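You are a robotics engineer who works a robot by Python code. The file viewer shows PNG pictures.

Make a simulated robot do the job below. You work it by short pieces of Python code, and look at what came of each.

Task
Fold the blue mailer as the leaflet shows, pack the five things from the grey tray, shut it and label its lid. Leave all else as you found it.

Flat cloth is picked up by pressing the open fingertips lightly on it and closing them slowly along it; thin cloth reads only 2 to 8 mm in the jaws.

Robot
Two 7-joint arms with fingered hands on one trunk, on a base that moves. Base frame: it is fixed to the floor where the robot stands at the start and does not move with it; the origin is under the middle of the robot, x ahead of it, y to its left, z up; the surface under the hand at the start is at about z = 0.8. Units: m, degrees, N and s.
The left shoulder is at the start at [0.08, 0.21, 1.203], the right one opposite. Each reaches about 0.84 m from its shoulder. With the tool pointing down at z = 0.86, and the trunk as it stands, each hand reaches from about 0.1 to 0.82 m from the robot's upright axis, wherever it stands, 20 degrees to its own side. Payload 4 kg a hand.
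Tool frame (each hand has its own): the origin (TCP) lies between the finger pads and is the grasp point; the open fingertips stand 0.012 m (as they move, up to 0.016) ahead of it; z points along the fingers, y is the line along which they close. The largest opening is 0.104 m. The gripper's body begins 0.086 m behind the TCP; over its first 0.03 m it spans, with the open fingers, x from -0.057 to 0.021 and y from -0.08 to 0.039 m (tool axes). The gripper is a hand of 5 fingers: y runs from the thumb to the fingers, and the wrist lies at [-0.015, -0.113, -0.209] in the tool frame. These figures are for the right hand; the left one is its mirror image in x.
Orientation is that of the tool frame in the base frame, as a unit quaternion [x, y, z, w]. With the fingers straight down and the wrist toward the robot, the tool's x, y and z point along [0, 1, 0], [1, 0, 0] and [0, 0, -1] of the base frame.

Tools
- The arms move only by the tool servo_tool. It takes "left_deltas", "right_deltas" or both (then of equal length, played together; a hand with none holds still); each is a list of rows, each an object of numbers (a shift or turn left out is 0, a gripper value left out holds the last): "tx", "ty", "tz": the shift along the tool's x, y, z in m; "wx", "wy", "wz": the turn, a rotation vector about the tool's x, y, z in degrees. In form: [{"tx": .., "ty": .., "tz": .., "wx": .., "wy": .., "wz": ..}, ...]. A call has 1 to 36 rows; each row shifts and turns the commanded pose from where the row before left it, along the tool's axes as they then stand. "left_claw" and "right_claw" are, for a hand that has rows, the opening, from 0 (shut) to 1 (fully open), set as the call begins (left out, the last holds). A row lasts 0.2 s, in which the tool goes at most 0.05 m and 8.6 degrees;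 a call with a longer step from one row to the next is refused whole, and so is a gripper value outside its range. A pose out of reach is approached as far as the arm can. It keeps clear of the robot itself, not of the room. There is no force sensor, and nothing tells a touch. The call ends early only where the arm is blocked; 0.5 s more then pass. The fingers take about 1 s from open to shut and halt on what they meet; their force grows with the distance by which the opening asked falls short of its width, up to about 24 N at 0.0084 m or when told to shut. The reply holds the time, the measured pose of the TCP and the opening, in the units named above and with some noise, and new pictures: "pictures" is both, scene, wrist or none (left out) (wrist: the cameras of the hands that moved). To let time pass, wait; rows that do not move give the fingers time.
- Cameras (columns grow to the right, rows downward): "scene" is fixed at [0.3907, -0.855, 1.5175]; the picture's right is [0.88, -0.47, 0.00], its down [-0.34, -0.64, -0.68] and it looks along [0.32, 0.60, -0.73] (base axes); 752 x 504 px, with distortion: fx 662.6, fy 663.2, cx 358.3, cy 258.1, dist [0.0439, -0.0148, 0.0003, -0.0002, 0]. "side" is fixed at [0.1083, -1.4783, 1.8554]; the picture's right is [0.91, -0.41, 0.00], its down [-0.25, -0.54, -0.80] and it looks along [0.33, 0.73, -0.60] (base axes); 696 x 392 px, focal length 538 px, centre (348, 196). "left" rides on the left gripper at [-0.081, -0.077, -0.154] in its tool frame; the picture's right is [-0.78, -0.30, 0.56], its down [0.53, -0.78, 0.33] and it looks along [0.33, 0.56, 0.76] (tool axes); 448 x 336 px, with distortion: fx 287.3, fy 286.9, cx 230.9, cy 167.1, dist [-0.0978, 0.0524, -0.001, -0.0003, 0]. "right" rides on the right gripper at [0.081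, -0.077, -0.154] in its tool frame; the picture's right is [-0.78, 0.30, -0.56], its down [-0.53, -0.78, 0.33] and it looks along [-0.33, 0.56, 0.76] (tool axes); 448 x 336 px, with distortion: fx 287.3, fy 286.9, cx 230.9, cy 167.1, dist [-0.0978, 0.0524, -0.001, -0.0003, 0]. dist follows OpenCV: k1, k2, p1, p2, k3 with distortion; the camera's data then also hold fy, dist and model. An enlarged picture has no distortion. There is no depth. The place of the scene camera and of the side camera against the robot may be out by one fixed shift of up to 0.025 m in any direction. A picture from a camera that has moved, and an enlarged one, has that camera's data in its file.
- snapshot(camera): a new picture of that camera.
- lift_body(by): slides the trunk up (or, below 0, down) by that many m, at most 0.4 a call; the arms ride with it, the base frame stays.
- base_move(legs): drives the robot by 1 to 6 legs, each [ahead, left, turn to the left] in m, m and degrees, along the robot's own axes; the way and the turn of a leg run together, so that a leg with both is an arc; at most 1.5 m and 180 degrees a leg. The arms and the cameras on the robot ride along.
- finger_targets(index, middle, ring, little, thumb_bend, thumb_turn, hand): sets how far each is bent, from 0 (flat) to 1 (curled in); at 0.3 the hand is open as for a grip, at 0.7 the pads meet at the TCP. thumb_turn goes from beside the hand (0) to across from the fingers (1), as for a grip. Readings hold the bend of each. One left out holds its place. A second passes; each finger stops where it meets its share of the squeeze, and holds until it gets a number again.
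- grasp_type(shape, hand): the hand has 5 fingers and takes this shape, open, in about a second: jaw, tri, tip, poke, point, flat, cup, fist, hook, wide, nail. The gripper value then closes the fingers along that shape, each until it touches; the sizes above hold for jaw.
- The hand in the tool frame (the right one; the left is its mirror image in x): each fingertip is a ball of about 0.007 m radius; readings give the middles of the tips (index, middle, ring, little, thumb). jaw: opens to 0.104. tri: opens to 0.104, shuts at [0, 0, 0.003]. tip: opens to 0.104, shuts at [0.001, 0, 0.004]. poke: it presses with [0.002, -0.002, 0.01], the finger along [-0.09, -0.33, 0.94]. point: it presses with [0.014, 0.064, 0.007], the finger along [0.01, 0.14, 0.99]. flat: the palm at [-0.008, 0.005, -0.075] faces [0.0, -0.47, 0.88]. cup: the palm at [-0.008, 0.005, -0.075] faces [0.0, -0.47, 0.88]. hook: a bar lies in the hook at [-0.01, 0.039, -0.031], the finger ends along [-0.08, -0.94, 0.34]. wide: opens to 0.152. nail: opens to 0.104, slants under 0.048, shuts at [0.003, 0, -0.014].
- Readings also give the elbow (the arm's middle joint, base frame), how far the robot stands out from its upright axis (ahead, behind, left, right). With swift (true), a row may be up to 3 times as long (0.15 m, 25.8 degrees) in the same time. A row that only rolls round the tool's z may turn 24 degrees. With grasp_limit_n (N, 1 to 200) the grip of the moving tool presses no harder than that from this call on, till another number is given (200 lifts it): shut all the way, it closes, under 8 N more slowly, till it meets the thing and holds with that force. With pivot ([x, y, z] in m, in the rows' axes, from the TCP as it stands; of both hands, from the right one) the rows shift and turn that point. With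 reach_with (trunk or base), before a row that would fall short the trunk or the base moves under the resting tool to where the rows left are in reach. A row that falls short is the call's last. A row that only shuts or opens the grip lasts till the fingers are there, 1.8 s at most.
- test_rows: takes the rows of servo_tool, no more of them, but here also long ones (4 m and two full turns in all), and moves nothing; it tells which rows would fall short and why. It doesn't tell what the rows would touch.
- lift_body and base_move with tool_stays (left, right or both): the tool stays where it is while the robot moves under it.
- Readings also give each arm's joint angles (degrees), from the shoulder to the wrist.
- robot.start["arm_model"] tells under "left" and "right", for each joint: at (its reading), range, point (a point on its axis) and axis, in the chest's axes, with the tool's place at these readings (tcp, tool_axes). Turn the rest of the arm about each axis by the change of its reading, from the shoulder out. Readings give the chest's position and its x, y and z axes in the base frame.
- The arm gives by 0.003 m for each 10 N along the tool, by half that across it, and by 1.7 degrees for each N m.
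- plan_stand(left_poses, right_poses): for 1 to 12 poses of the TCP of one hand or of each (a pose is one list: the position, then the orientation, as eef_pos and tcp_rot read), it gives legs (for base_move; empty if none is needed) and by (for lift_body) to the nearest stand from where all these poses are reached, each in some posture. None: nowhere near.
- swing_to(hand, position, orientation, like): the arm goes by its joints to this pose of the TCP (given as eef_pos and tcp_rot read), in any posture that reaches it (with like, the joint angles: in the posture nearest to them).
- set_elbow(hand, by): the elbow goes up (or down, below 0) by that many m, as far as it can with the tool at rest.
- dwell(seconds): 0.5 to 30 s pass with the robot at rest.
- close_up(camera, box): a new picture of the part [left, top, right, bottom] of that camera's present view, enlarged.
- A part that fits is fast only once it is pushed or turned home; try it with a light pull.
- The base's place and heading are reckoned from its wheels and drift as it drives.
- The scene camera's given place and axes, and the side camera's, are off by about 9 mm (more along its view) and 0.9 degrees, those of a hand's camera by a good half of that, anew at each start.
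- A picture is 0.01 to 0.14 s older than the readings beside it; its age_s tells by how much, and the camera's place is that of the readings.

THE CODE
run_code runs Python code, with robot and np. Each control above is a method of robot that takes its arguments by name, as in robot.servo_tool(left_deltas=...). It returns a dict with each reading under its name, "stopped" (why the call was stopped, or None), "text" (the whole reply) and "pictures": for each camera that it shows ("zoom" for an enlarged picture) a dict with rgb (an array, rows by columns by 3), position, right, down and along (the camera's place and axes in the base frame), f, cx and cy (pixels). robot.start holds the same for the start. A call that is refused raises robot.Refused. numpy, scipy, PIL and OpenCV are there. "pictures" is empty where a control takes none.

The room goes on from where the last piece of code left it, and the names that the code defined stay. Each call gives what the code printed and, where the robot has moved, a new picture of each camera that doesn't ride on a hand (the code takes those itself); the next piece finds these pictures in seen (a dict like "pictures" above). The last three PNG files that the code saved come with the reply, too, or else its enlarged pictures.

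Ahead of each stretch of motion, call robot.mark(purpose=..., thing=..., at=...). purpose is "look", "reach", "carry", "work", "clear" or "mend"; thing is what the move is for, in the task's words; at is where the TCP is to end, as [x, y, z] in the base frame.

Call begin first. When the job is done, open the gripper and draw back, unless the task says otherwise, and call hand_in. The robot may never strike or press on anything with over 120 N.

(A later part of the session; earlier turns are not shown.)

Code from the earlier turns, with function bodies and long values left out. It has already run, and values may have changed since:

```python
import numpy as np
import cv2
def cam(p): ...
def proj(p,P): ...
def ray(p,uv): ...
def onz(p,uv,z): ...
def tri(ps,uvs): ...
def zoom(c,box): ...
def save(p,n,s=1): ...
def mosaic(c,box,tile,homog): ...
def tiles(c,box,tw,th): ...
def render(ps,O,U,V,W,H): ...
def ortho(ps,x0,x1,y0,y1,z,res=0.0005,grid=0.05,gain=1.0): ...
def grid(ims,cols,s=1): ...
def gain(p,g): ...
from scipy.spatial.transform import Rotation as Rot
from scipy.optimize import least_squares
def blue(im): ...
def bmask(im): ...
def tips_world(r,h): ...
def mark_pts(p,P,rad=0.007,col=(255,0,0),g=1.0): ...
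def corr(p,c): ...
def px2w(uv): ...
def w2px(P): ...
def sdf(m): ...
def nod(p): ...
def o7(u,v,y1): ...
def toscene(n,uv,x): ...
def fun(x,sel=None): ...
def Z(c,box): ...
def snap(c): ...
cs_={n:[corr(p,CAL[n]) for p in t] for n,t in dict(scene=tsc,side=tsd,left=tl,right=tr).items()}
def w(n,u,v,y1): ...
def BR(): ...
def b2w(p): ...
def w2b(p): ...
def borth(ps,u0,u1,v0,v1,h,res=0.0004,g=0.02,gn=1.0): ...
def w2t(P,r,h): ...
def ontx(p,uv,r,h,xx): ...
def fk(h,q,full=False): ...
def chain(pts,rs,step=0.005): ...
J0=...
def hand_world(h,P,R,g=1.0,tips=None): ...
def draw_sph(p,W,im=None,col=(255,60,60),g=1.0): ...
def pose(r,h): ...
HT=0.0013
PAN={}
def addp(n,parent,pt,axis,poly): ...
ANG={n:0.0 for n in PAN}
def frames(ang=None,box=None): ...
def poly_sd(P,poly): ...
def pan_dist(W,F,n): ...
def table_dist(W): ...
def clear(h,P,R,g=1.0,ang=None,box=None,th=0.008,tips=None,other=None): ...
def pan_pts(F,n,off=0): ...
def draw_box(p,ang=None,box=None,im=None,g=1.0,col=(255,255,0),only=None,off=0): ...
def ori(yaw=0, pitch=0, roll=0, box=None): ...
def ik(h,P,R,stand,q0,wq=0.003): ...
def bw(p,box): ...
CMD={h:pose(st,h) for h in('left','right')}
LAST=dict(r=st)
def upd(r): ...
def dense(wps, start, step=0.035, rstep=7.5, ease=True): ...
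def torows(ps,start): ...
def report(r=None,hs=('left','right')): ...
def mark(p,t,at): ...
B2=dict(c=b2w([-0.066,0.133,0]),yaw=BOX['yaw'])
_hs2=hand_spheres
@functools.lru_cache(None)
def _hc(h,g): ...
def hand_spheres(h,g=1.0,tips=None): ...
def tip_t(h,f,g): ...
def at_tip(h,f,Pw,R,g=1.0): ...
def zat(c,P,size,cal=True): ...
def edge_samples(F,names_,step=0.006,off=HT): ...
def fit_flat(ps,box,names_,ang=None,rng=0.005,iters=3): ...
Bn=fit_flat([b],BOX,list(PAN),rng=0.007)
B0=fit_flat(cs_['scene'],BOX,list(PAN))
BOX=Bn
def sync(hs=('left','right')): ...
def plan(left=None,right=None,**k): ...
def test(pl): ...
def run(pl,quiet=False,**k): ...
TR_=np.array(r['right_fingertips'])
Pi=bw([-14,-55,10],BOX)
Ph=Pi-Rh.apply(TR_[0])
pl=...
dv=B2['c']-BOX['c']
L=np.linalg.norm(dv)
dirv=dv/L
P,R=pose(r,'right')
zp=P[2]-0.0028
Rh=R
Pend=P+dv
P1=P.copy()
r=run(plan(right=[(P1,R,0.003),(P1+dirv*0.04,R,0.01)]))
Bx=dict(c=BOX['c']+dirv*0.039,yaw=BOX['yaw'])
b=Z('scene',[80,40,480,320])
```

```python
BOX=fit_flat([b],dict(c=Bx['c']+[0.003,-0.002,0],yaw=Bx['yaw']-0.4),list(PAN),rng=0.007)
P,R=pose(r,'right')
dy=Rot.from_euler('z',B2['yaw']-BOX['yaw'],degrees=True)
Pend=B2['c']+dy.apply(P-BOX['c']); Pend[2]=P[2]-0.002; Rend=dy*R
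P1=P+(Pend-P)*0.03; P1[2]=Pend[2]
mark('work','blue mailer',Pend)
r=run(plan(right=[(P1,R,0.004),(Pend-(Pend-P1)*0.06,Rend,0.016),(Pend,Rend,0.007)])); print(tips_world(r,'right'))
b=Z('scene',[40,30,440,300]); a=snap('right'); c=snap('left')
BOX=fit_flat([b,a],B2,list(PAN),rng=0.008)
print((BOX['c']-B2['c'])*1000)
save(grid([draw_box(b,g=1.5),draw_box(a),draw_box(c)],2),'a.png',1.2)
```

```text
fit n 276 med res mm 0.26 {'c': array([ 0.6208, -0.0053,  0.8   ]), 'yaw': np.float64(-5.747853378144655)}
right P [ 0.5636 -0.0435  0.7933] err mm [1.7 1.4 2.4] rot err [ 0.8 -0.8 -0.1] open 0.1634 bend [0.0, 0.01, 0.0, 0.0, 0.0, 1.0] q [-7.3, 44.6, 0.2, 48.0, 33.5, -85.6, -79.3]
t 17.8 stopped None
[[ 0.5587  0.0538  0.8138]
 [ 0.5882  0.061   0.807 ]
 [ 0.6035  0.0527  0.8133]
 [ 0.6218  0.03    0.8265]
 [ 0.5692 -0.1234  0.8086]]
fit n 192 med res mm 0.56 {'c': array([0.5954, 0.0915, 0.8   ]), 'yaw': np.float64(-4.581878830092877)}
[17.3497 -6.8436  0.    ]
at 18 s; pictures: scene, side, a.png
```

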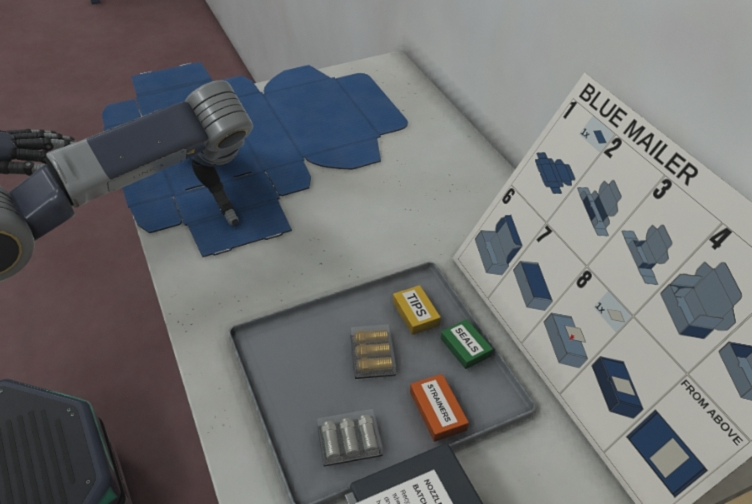

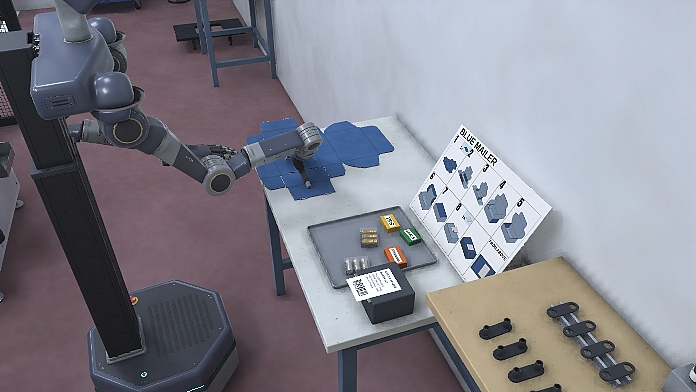

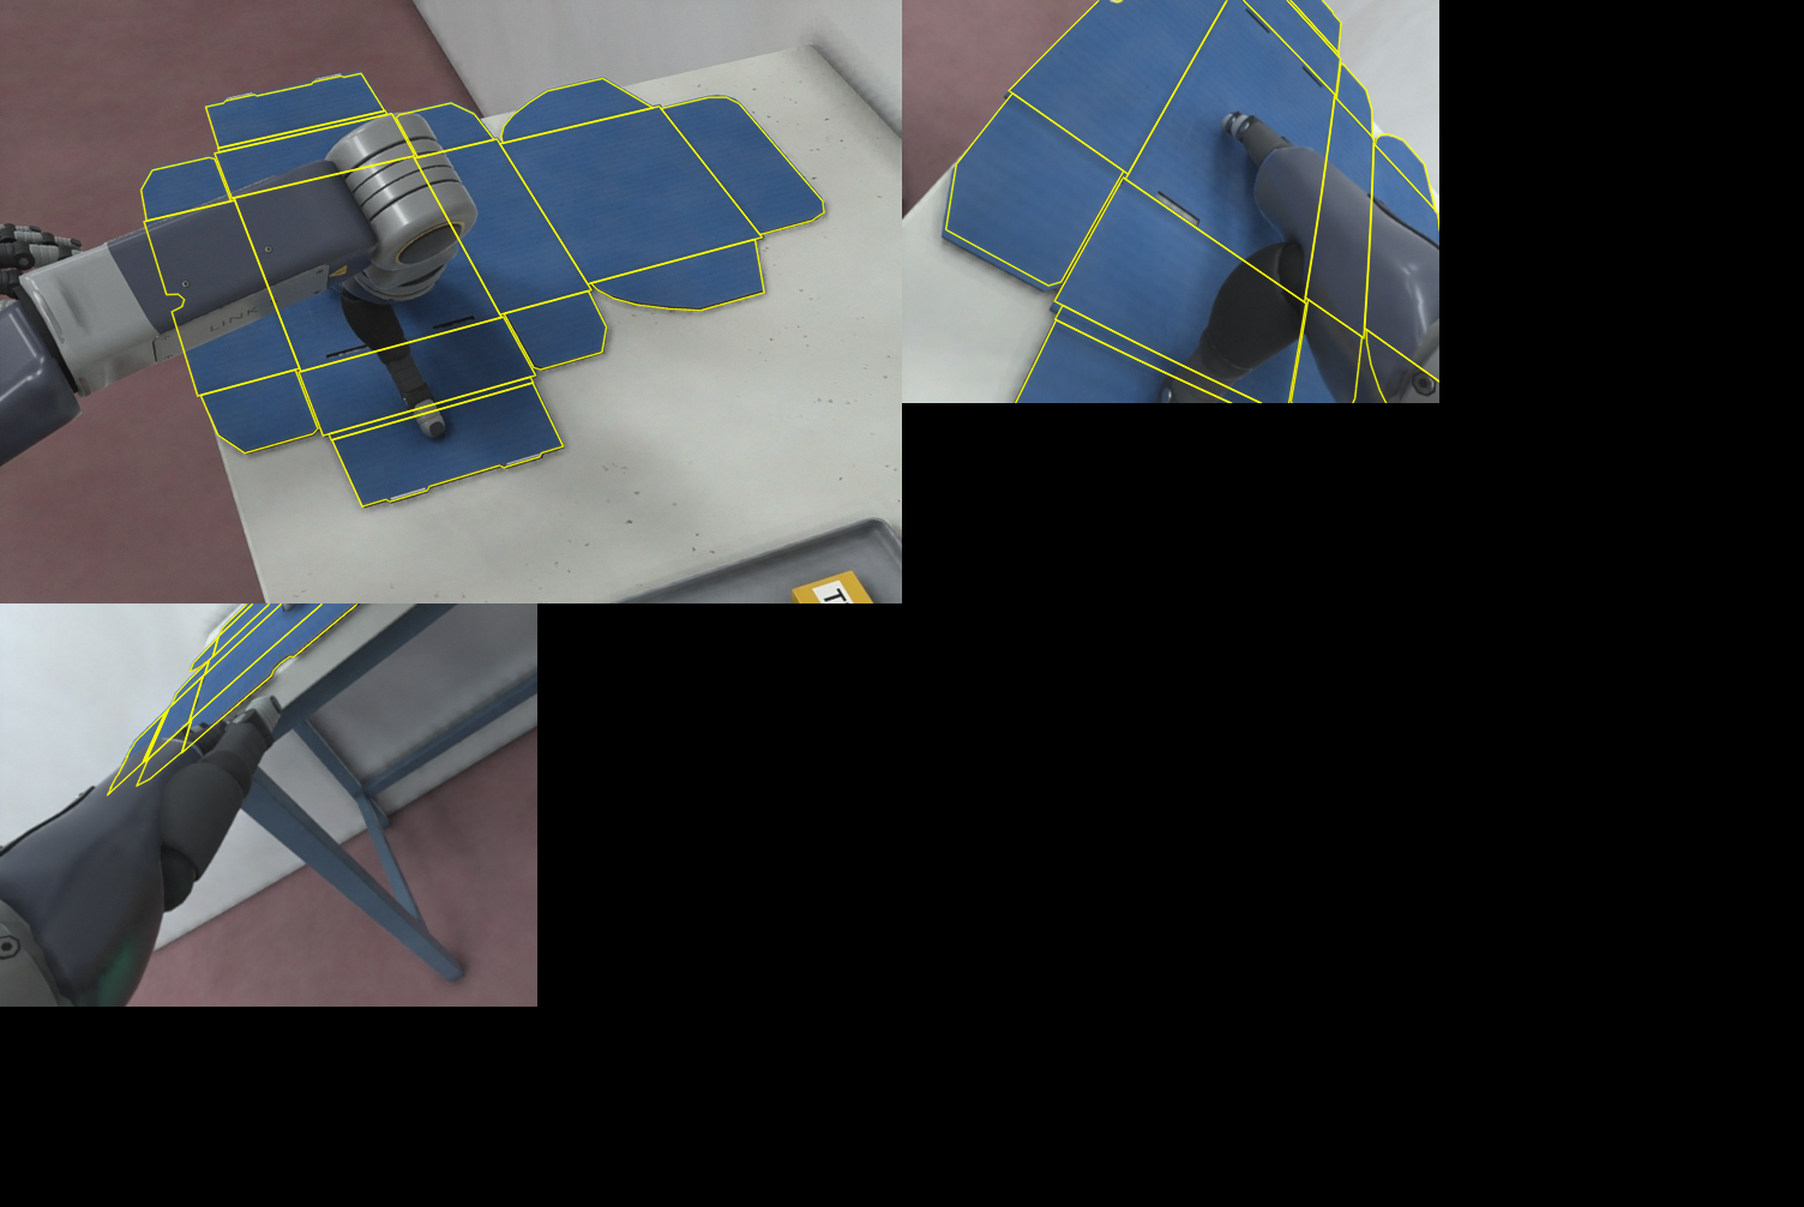

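```python
BOX=fit_flat([b],BOX,list(PAN),rng=0.005)
P,R=pose(r,'right'); dv=B2['c']-BOX['c']; dv*=1.1
Pend=P+dv-[0,0,0.002]; P1=P+dv*0.15; P1[2]=Pend[2]
mark('work','blue mailer',Pend)
r=run(plan(right=[(P1,R,0.004),(Pend,R,0.006)])); print(tips_world(r,'right'),r['right_fingertips'])
b=Z('scene',[40,30,440,300]); a=snap('right'); c=snap('left')
BOX=fit_flat([b],B2,list(PAN),rng=0.008,iters=4); print((BOX['c']-B2['c'])*1000)
_=fit_flat([a],BOX,['front','earFR','sideR','innerR'],rng=0.006)
save(grid([draw_box(b,g=1.5),grid([draw_box(a),draw_box(c)],1)],2),'a.png',1.1)
```

```text
fit n 273 med res mm 0.29 {'c': array([0.596 , 0.0918, 0.8   ]), 'yaw': np.float64(-4.572410473822944)}
right P [ 0.5455 -0.0347  0.7933] err mm [1.7 1.6 2. ] rot err [ 0.1 -0.1  0. ] open 0.1626 bend [0.0, 0.0, 0.0, 0.0, 0.0, 1.0] q [-8.5, 40.6, -0.1, 54.3, 33.4, -86.8, -77.0]
t 19.0 stopped None
[[ 0.5406  0.0626  0.814 ]
 [ 0.5701  0.0684  0.8075]
 [ 0.5854  0.0614  0.8136]
 [ 0.6036  0.0387  0.8267]
 [ 0.5548 -0.1141  0.8079]] [[0.0116, 0.0957, -0.025], [-0.0174, 0.1038, -0.0187], [-0.0332, 0.0977, -0.0244], [-0.053, 0.0758, -0.0365], [-0.0149, -0.0791, -0.0111]]
fit n 274 med res mm 0.27 {'c': array([0.5848, 0.1   , 0.8   ]), 'yaw': np.float64(-5.534900891915871)}
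[6.796  1.6286 0.    ]
fit n 37 med res mm 0.07 {'c': array([0.5855, 0.097 , 0.8   ]), 'yaw': np.float64(-5.709998445062154)}
at 19 s; pictures: scene, side, a.png
```

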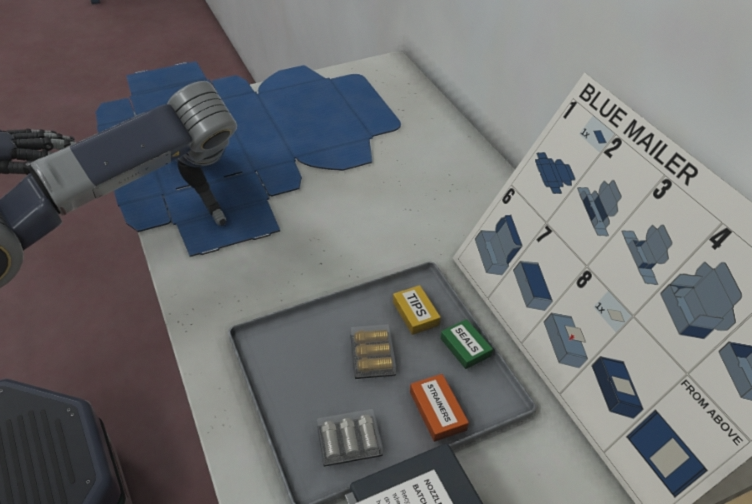

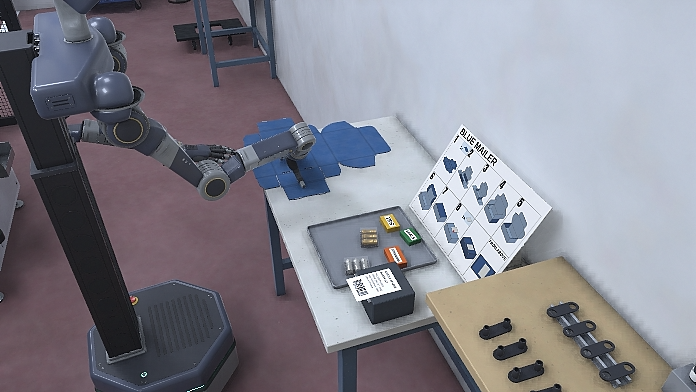

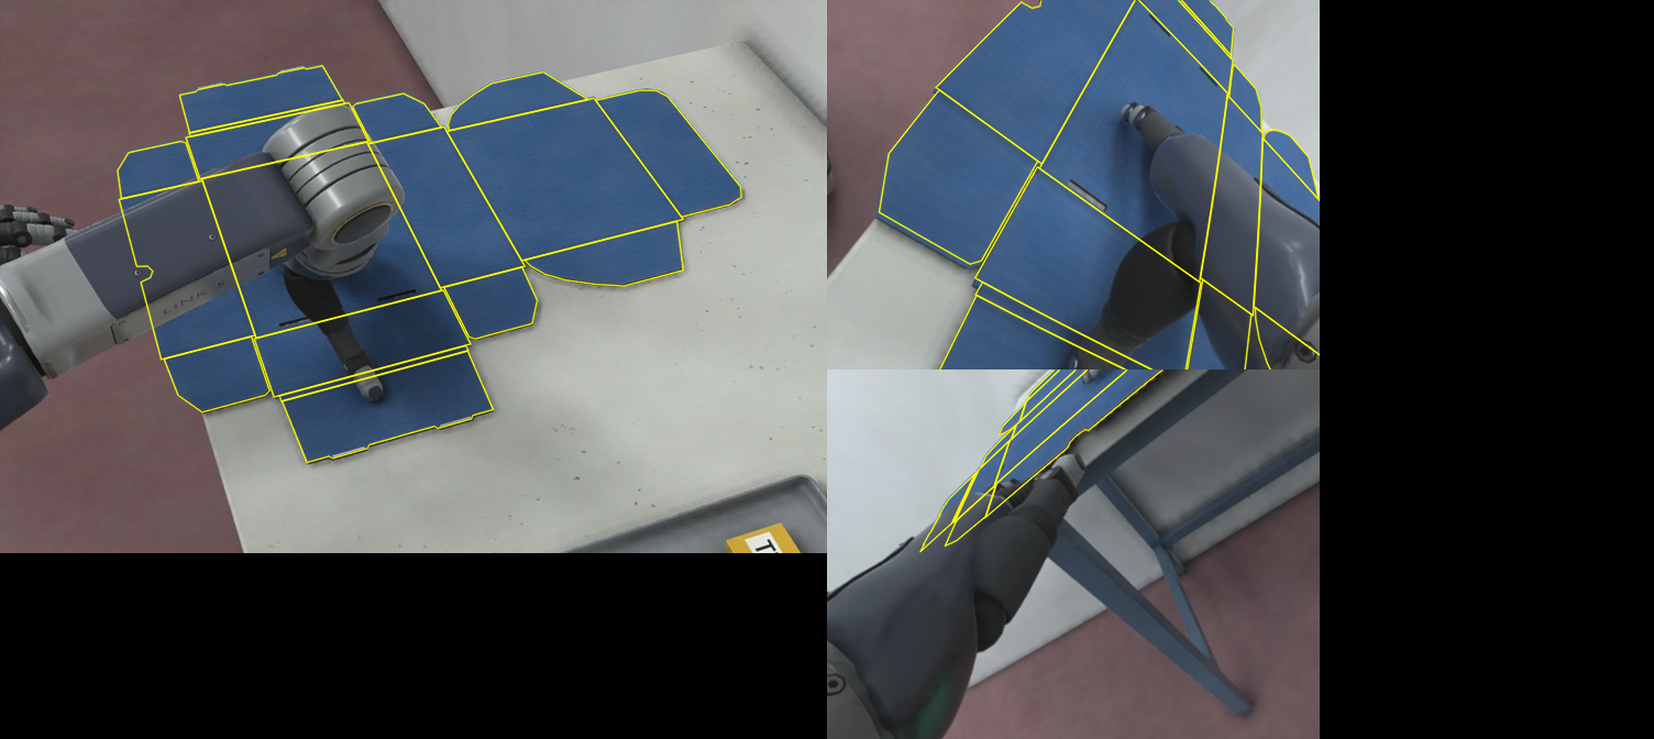

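```python
FLAT=np.array(r['left_fingertips'])*[-1,1,1]; _hc.cache_clear(); print(FLAT)
def wide_spheres(h,tips):
    T=np.array(tips,float).copy()
    if h=='left': T[:,0]*=-1
    global FLAT
    old=FLAT; FLAT=T; S,L=_hs2('right','flat'); FLAT=old
    k=L!='thumb'; m=np.array(J0['thumb'][0]); c=chain([m,m+(T[4]-m)*0.45,m+(T[4]-m)*0.78+[0,0.004,0],T[4]],[0.016,0.012,0.0098,0.0072])
    S=np.concatenate([S[k],c]); L=np.r_[L[k],['thumb']*len(c)]
    if h=='left': S[:,0]*=-1
    return S,L
_hs3=hand_spheres
def hand_spheres(h,g=1.0,tips=None):
    if g=='wide': return wide_spheres(h,tips if tips is not None else LAST['r'][h+'_fingertips'])
    return _hs3(h,g,tips)
def contact_pose(h,g,panel,ang,loc,R,f,side=-1,gap=0.0,also=()):
    F=frames(ang); Rp,t=F[panel]; n=Rp[:,2]*side
    X=Rp@np.array([loc[0]/1000,loc[1]/1000,0])+t
    P0=at_tip(h,f,X,R,g); s=0.06
    for _ in range(40):
        W,L=hand_world(h,P0+n*s,R,g); d=min(pan_dist(W,F,m).min() for m in (panel,)+tuple(also))-gap
        s-=d*0.9
        if abs(d)<1e-4: break
    return P0+n*s,R
def tipb(h,f,P,R,g): return np.round(w2b(P+R.apply(tip_t(h,f,g)))*1000)
OR=hand_world('right',*pose(r,'right'),'wide')
wp=[]
for al,rad,pit in [(-0.1,65,20),(10,64,20),(22,60,18),(40,55,15),(60,52,11),(80,52,7),(100,52,4)]:
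    P,R=contact_pose('left','flat','front',{'front':al},(-74-rad,45),ori(0,pit),'middle'); wp.append((P,R,0.012))
    print(al,tipb('left','middle',P,R,'flat'),clear('left',P,R,'flat',{'front':al},other=OR))
for al in (100,110,120,130): print(al,clear('right',*pose(r,'right'),'wide',{'front':al},th=0.01))
print(tipb('left','middle',*pose(r,'left'),'flat'))
```

```text
[[ 0.0112  0.0929 -0.0202]
 [-0.0105  0.1055 -0.0188]
 [-0.0324  0.0973 -0.0242]
 [-0.0557  0.0759 -0.0374]
 [ 0.0401  0.057  -0.0466]]
-0.1 [-139.   45.  -11.] ['front:middle 0', 'TABLE:middle_nail -1']
10 [-139.   45.    2.] ['front:middle 0', 'TABLE:middle 1']
22 [-133.   45.   15.] ['front:middle_nail 0', 'TABLE:middle 8']
40 [-123.   45.   28.] ['front:middle_nail 0']
60 [-110.   45.   40.] ['front:middle_nail 0']
80 [-94.  45.  50.] ['front:middle_nail 0']
100 [-75.  45.  54.] ['front:middle_nail 0']
100 ['base:middle -2', 'innerR:thumb -2', 'TABLE:middle 1']
110 ['base:middle -2', 'front:palm -1', 'earFR:palm 0', 'innerR:thumb -2', 'TABLE:middle 1']
120 ['base:middle -2', 'front:index -10', 'earFR:palm -4', 'innerR:thumb -2', 'TABLE:middle 1']
130 ['base:middle -2', 'front:index -10', 'earFR:palm 2', 'innerR:thumb -2', 'TABLE:middle 1']
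[-184.   49.    8.]
at 19 s; pictures: none, as the robot has not moved
```

```python
wp=[]
R=ori(0,20)
wp.append((at_tip('left','middle',bw([-163,45,-13],BOX),R,'flat'),R,0.015))
wp.append((at_tip('left','middle',bw([-143.5,45,-14],BOX),R,'flat'),R,0.01))
for al,rad,pit in [(0.1,68.5,20),(10,67.5,20),(22,62,18),(40,56,15),(60,53,11),(80,53,7),(102,53,4)]:
    P,R=contact_pose('left','flat','front',{'front':al},(-74-rad,45),ori(0,pit),'middle'); wp.append((P,R,0.009))
pl=plan(left=wp); test(pl)
for P,R in pl['left'][:10]: print(tipb('left','middle',P,R,'flat'),[c for c in clear('left',P,R,'flat',th=0.004)])
```

```text
test: 18 rows; every row is in reach
[-173.   47.   -6.] []
[-163.   45.  -13.] []
[-152.   45.  -14.] []
[-144.   45.  -14.] []
[-142.   45.   -6.] ['front:middle -3', 'TABLE:middle_nail 3']
[-142.   45.    2.] ['front:middle -7']
[-139.   45.    9.] ['front:middle -0']
[-135.   45.   15.] ['front:index 4']
[-130.   45.   21.] []
[-126.   45.   27.] []
at 19 s; pictures: scene, side
```

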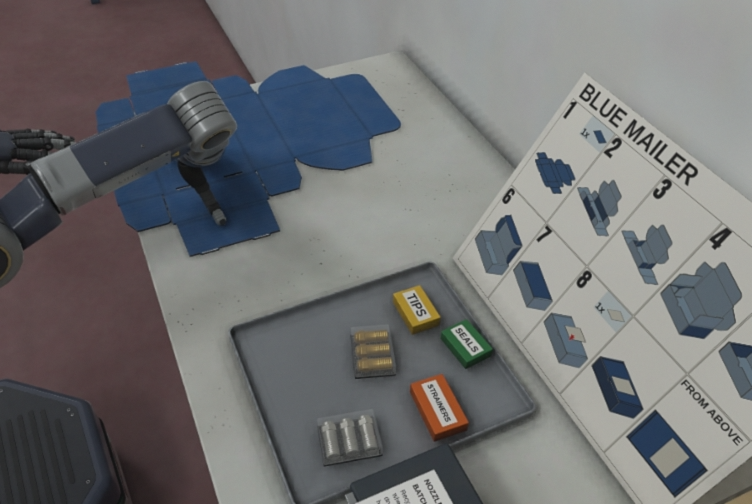

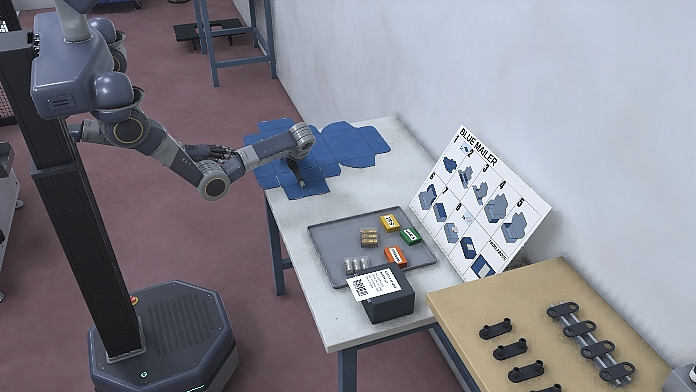

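```python
mark('work','blue mailer front wall',pl['left'][-1][0])
r=run(pl); report(r,['right']); print(tipb('left','middle',*pose(r,'left'),'flat'), r['left_fingertips'])
def views(ang=None,g=1.5,sb=[40,30,440,300],n='a.png',ov=True):
    b=Z('scene',sb); a=snap('right'); c=snap('left'); f=(lambda p,g=1.0:draw_box(p,ang,g=g)) if ov else (lambda p,g=1.0:gain(p,g))
    im=np.zeros((672,752+448,3),np.uint8); x=f(b,g); im[:x.shape[0],:752]=x; im[:336,752:]=f(a); im[336:,752:]=f(c)
    save(im,n,1.25); return b,a,c
V=views({'front':102})
```

```text
left P [0.4101 0.1515 0.8313] err mm [-1.8  0.1  2.3] rot err [-0.1  0.2  0.3] open 0.0001 bend [0.02, 0.0, 0.01, 0.0, 0.7, 0.0] q [-11.2, -8.9, 2.3, 119.4, -2.1, -69.9, 3.7]
t 23.1 stopped None
right P [ 0.5448 -0.0336  0.7944] err mm [1.  2.7 3.1] rot err [-0.2  0.  -0.2] open 0.1625 bend [0.0, 0.0, 0.0, 0.0, 0.0, 1.0] q [-8.6, 40.5, -0.1, 54.7, 33.4, -86.8, -76.6]
t 23.1 stopped None
[-75.  46.  57.] [[-0.0112, 0.0929, -0.0202], [0.0096, 0.1083, -0.0231], [0.0324, 0.0954, -0.0213], [0.0557, 0.0759, -0.0374], [-0.0401, 0.057, -0.0466]]
at 23 s; pictures: scene, side, a.png
```

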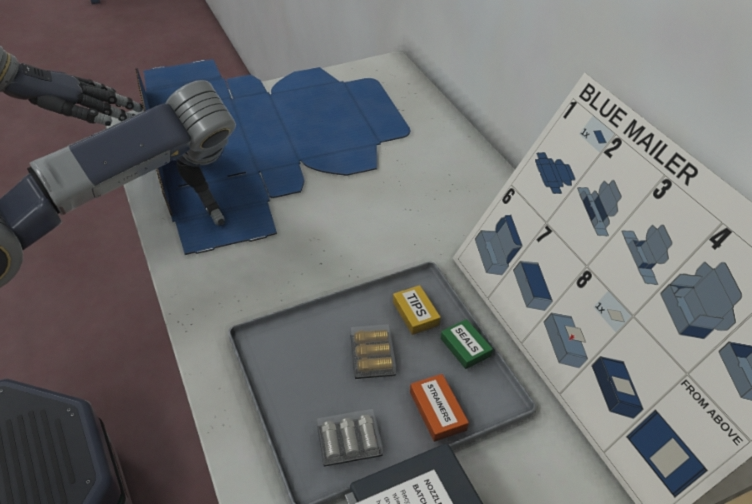

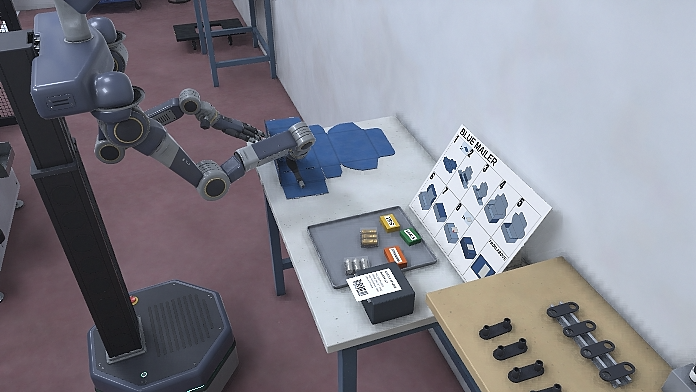

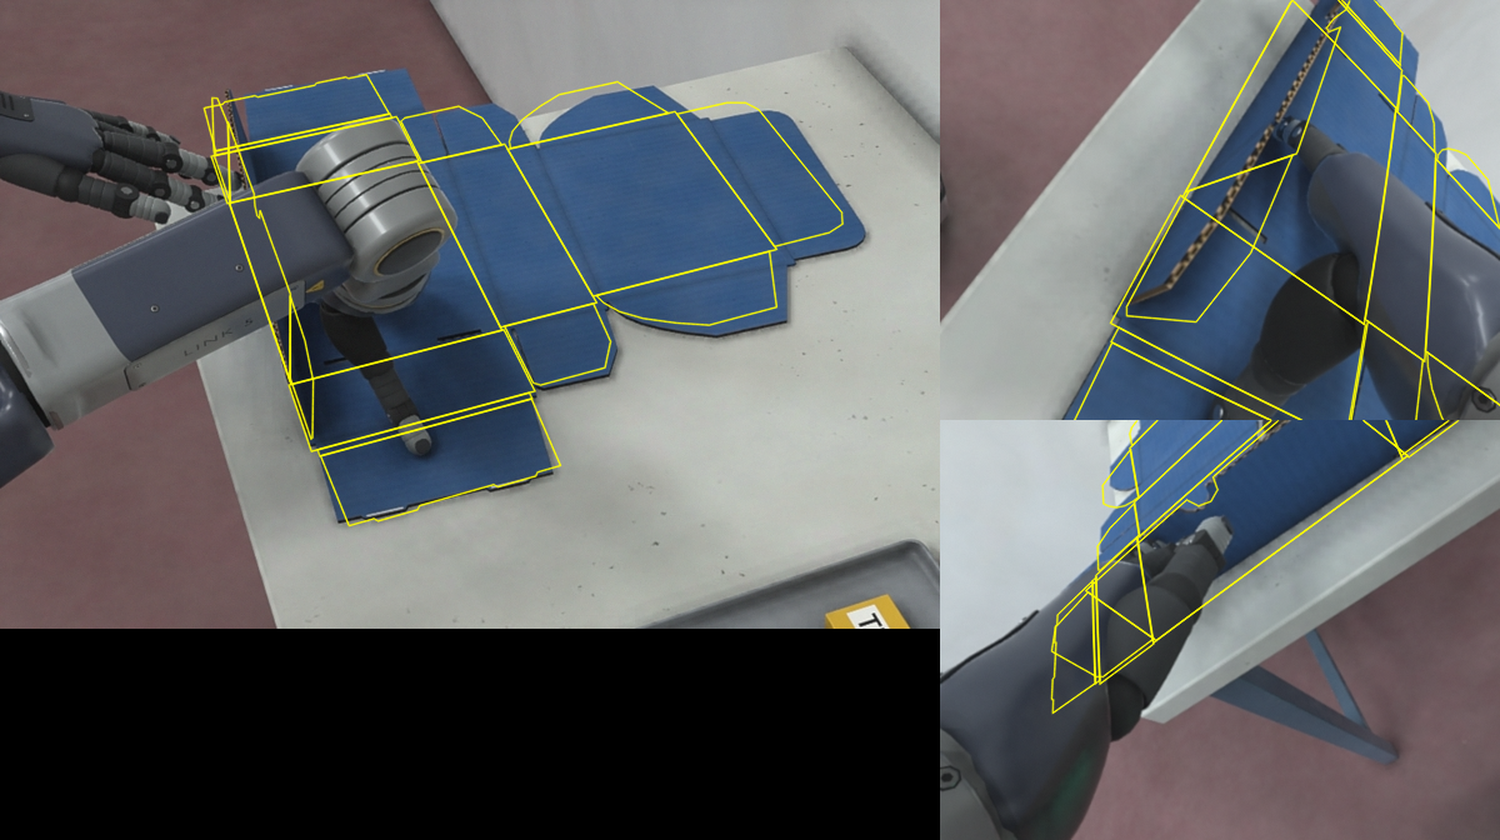

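```python
flatn=[n for n in PAN if n not in('front','earFL','earFR')]
BOX=fit_flat([V[0]],dict(c=BOX['c']+[0.008,0,0],yaw=BOX['yaw']-3),flatn,rng=0.008,iters=5)
print(LAST['r']['right_fingertips'],w2b(tips_world(LAST['r'],'right'))*1000)
def fit_picks(picks,free,ang=None,box=None,fitbox=False,prior=0.003):
    # picks: (picture,uv,panel,a,b) a,b local mm (u,v[,off]); b None for a point
    a0=dict(ANG); a0.update(ang or {}); box=box or BOX
    def un(x):
        a=dict(a0); a.update(dict(zip(free,x[:len(free)])))
        b=dict(box)
        if fitbox: b['c']=box['c']+[x[-3]/1000,x[-2]/1000,0]; b['yaw']=box['yaw']+x[-1]
        return a,b
    def f(x):
        a,b=un(x); F=frames(a,b); r=[]
        for p,uv,n,A,B in picks:
            R,t=F[n]; g=lambda q:R@(np.array([q[0],q[1],q[2] if len(q)>2 else 0])/1000)+t
            d=ray(p,uv)[0]; o=p['position']
            if B is None:
                e=g(A)-o; r+=list((e-d*(e@d))*1000)
            else:
                m=np.cross(g(B)-g(A),d); r.append((g(A)-o)@m/np.linalg.norm(m)*1000)
        r+=list((x[:len(free)]-np.array([a0[k] for k in free]))*prior)
        if fitbox: r+=list(x[-3:]*0.02)
        return np.array(r)
    o=least_squares(f,np.array([a0[k] for k in free]+([0,0,0] if fitbox else []),float)); a,b=un(o.x)
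    print({k:round(float(a[k]),1) for k in free},'res',np.round(o.fun[:len(o.fun)-len(o.x)],1),(b if fitbox else ''))
    return a,b
gp=lambda u,v:(u/1.25-752,v/1.25)
a_,_=fit_picks([(V[1],gp(1170,289),'front',(-140,-157),None),(V[1],gp(1310,52),'front',(-145,0),(-145,100))],['front'],{'front':88})
save(grid([draw_box(V[1],a_),draw_box(V[2],a_)],2),'a.png',1.6)
```

```text
fit n 221 med res mm 0.24 {'c': array([0.5984, 0.0991, 0.8   ]), 'yaw': np.float64(-9.80724441324526)}
[[0.0116, 0.0957, -0.025], [-0.019, 0.1048, -0.0191], [-0.0332, 0.0977, -0.0244], [-0.053, 0.0758, -0.0365], [-0.0134, -0.0788, -0.0107]] [[ -51.2036  -44.6311   14.5509]
 [ -21.5778  -32.9055    8.3222]
 [  -6.8039  -38.3238   14.0243]
 [  14.9166  -57.5755   27.2776]
 [  -9.3134 -216.3719    9.0684]]
{'front': 86.0} res [ 3.2 28.2  9.1 -0.9]
at 23 s; pictures: a.png
```

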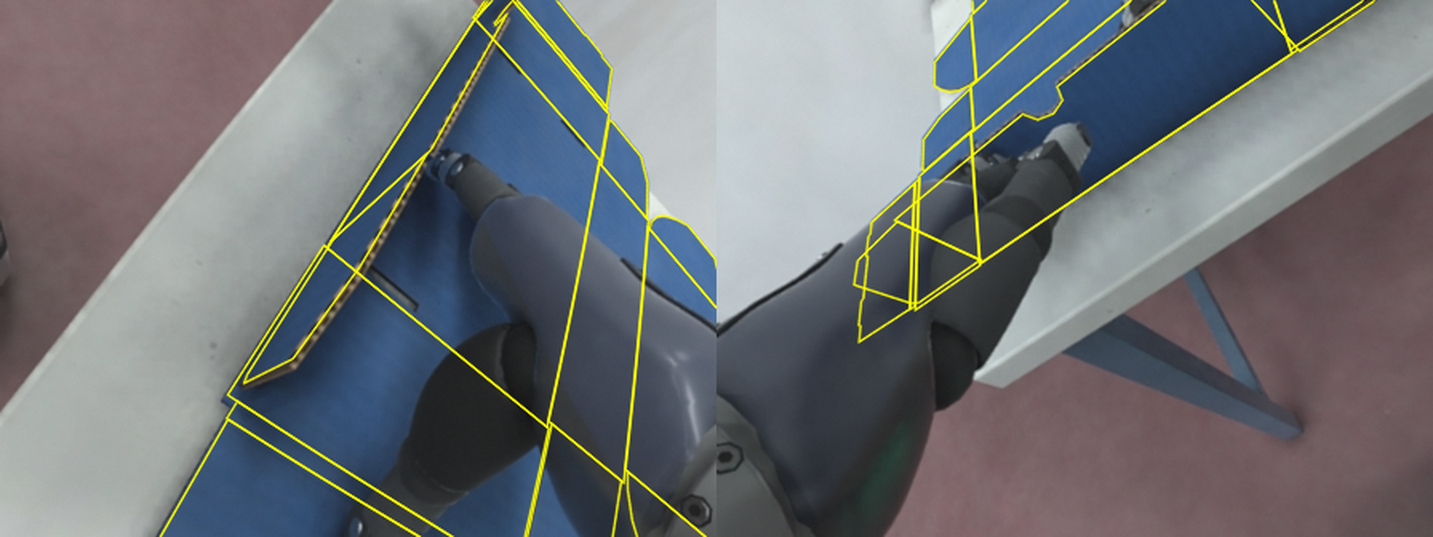

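```python
ANG['front']=87
def hold(pl,h,d=0.003,ramp=1):
    n=len(next(iter(pl.values()))); P,R=pose(LAST['r'],h)
    pl[h]=[(P-[0,0,d*min(1,(i+1)/ramp)],R) for i in range(n)]; return pl
P,R=pose(r,'left')
Pb=P+BR().apply([-0.032,0,-0.012])
pl=hold(plan(left=[(Pb,R,0.012)]),'right')
mark('work','blue mailer front wall',Pb)
r=run(pl); print(w2b(tips_world(r,'right'))*1000, w2b(tips_world(r,'left'))[1]*1000)
V=views()
```

```text
left P [0.3787 0.1577 0.8208] err mm [0.1 0.7 1.5] rot err [-0.1 -0.4 -0.2] open 0.0001 bend [0.02, 0.0, 0.01, 0.0, 0.7, 0.0] q [-10.9, -17.3, 2.3, 122.6, -1.8, -64.2, 3.8]
right P [ 0.5434 -0.0357  0.7929] err mm [-1.4 -2.1  1.5] rot err [-1.3  0.  -0.3] open 0.1608 bend [0.0, 0.0, 0.0, 0.0, 0.05, 1.0] q [-8.8, 40.4, -0.5, 54.9, 32.3, -86.7, -75.7]
t 24.2 stopped None
[[ -51.71    -46.399    10.909 ]
 [ -37.4818  -31.6331    7.814 ]
 [  -7.2715  -40.3702   10.3853]
 [  14.292   -59.4584   24.1225]
 [  -7.5429 -216.0466    7.9564]] [-119.3412   39.882    52.0368]
at 24 s; pictures: scene, side, a.png
```

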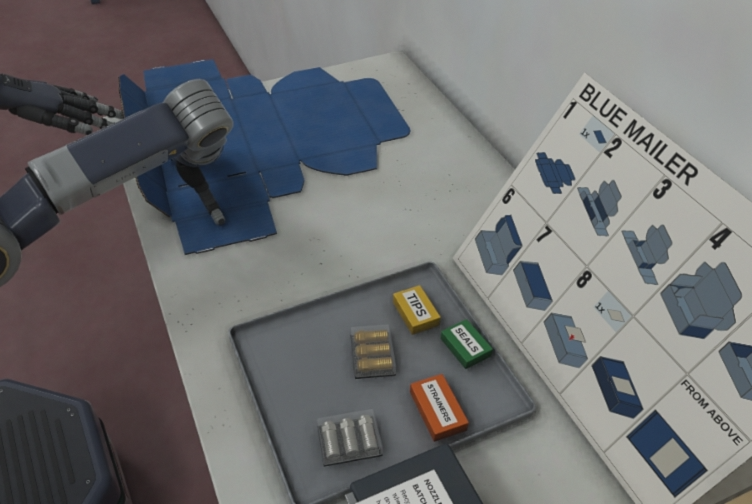

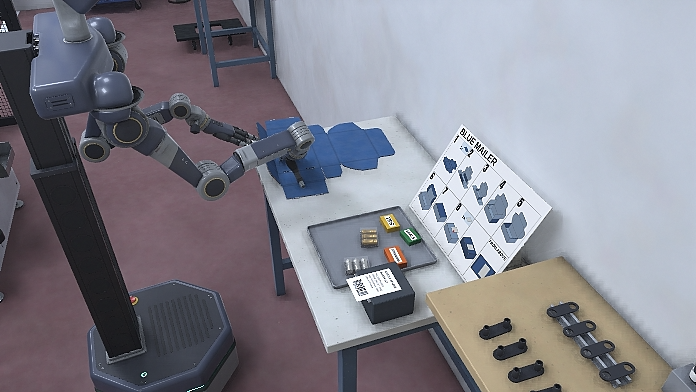

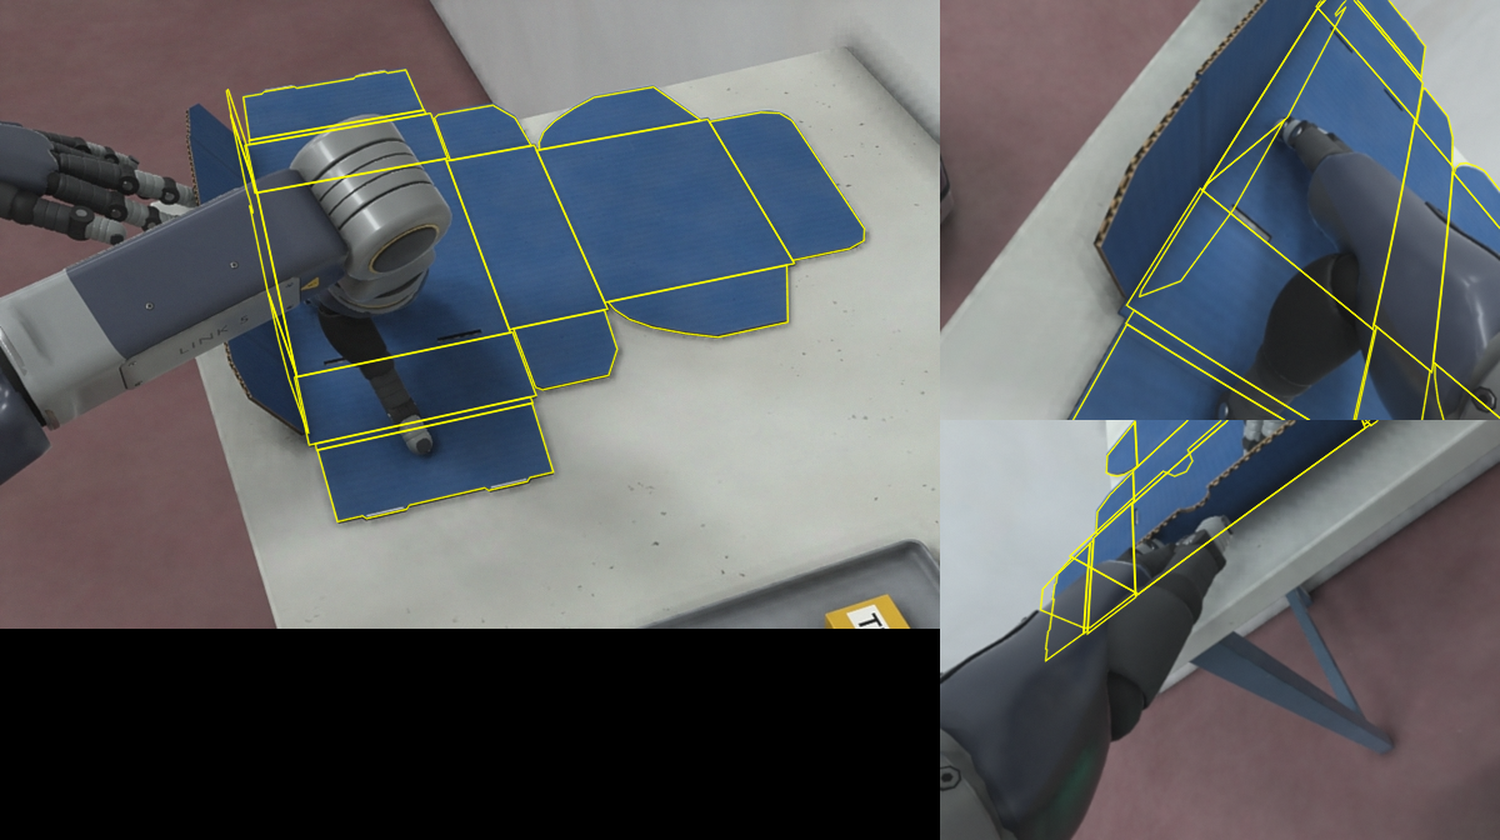

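```python
a_,_=fit_picks([(V[1],gp(1098,243),'earFR',(-127,-182),None),(V[1],gp(1240,25),'front',(-145,0),(-145,100)),(V[0],(193/1.25,106/1.25),'earFL',(-127,182),None)],['front'],{'front':57})
print(clear('left',*pose(r,'left'),'wide',a_,th=0.02))
T=tips_world(r,'left')
a=zat('scene',T[1],0.13); b=zat('side',T[1],0.2); c=zat('left',T[1],0.1)
save(grid([gain(a,1.6),b,c],2),'a.png')
```

```text
{'front': 55.6} res [-0.1  2.3  0.7  1.1  1.4 -0.1  0.1] 
['front:middle_nail -2']
at 24 s; pictures: a.png
```

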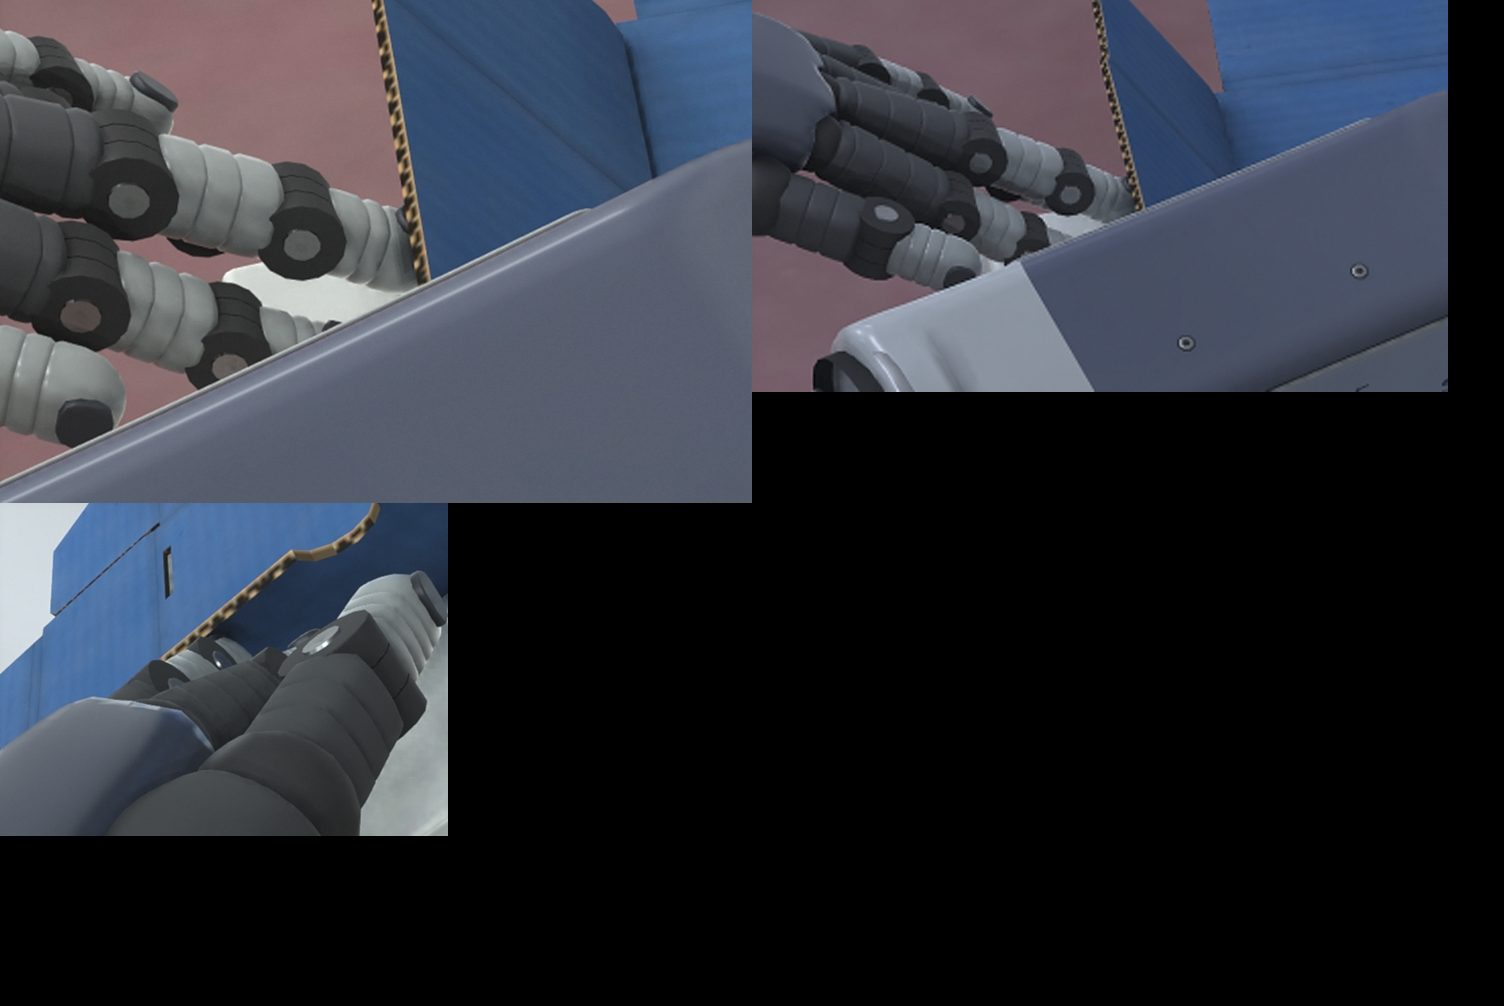

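```python
WIDE=np.array([[0.0116,0.0957,-0.025],[-0.0102,0.106,-0.0193],[-0.0332,0.0967,-0.0237],[-0.053,0.0758,-0.0365],[0.002,-0.0795,-0.009]])
def wide_pose(h,u,v,yaw,roll=0):
    # middle tip touches at box (u,v)
    R=ori(yaw,-3.2,roll); t=WIDE[1].copy()
    if h=='left': t[0]*=-1
    return bw([u,v,9.6],BOX)-R.apply(t),R
Ph,Rh=wide_pose('right',42,-35,90)
P,R=pose(r,'right')
rw=[(P+[0,0,0.009],R,0.009),(Ph+[0,0,0.008],Rh,0.025),(Ph,Rh,0.008),(Ph-[0,0,0.005],Rh,0.004)]
Pl,Rl=contact_pose('left','flat','front',{'front':22},(-74-58,40),ori(0,14),'middle')
P,R=pose(r,'left')
Pm,Rm=contact_pose('left','flat','front',{'front':40},(-74-62,40),ori(0,10),'middle')
pl=plan(left=[(Pm,Rm,0.012),(Pl,Rl,0.012)],right=rw)
n=len(pl['right']); lw=dense([(Pm,Rm,0.012),(Pl,Rl,0.012)],pose(r,'left'))[0]; pl['left']=(lw+[lw[-1]]*n)[:n]
print(n,len(lw),clear('left',Pl,Rl,'flat',{'front':22}))
mark('work','blue mailer front wall',Ph)
r=run(pl); print(w2b(tips_world(r,'right'))*1000, w2b(tips_world(r,'left'))[1]*1000)
V=views({'front':45})
```

```text
6 5 ['front:middle 0', 'TABLE:index 5']
left P [0.3817 0.1698 0.7674] err mm [ 4.4  2.6 -2.1] rot err [ 0.3  0.1 -0.3] open 0.0001 bend [0.01, 0.0, 0.01, 0.0, 0.7, 0.0] q [-11.8, -27.3, 7.2, 113.1, 9.4, -35.5, -8.3]
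right P [ 0.6076 -0.0431  0.7893] err mm [ 2.1  3.1 -1.9] rot err [ 1.  -0.1 -0.3] open 0.1622 bend [0.0, 0.0, 0.0, 0.0, 0.01, 1.0] q [-7.0, 52.6, 1.1, 33.0, 33.3, -77.1, -78.9]
t 25.9 stopped None
[[  22.2242  -41.8895   10.6339]
 [  45.189   -28.8961    8.0166]
 [  67.0332  -40.142     9.9293]
 [  86.7321  -61.6645   22.8442]
 [  68.6576 -212.0023    9.291 ]] [-126.7244   43.2692   11.7687]
at 26 s; pictures: scene, side, a.png
```

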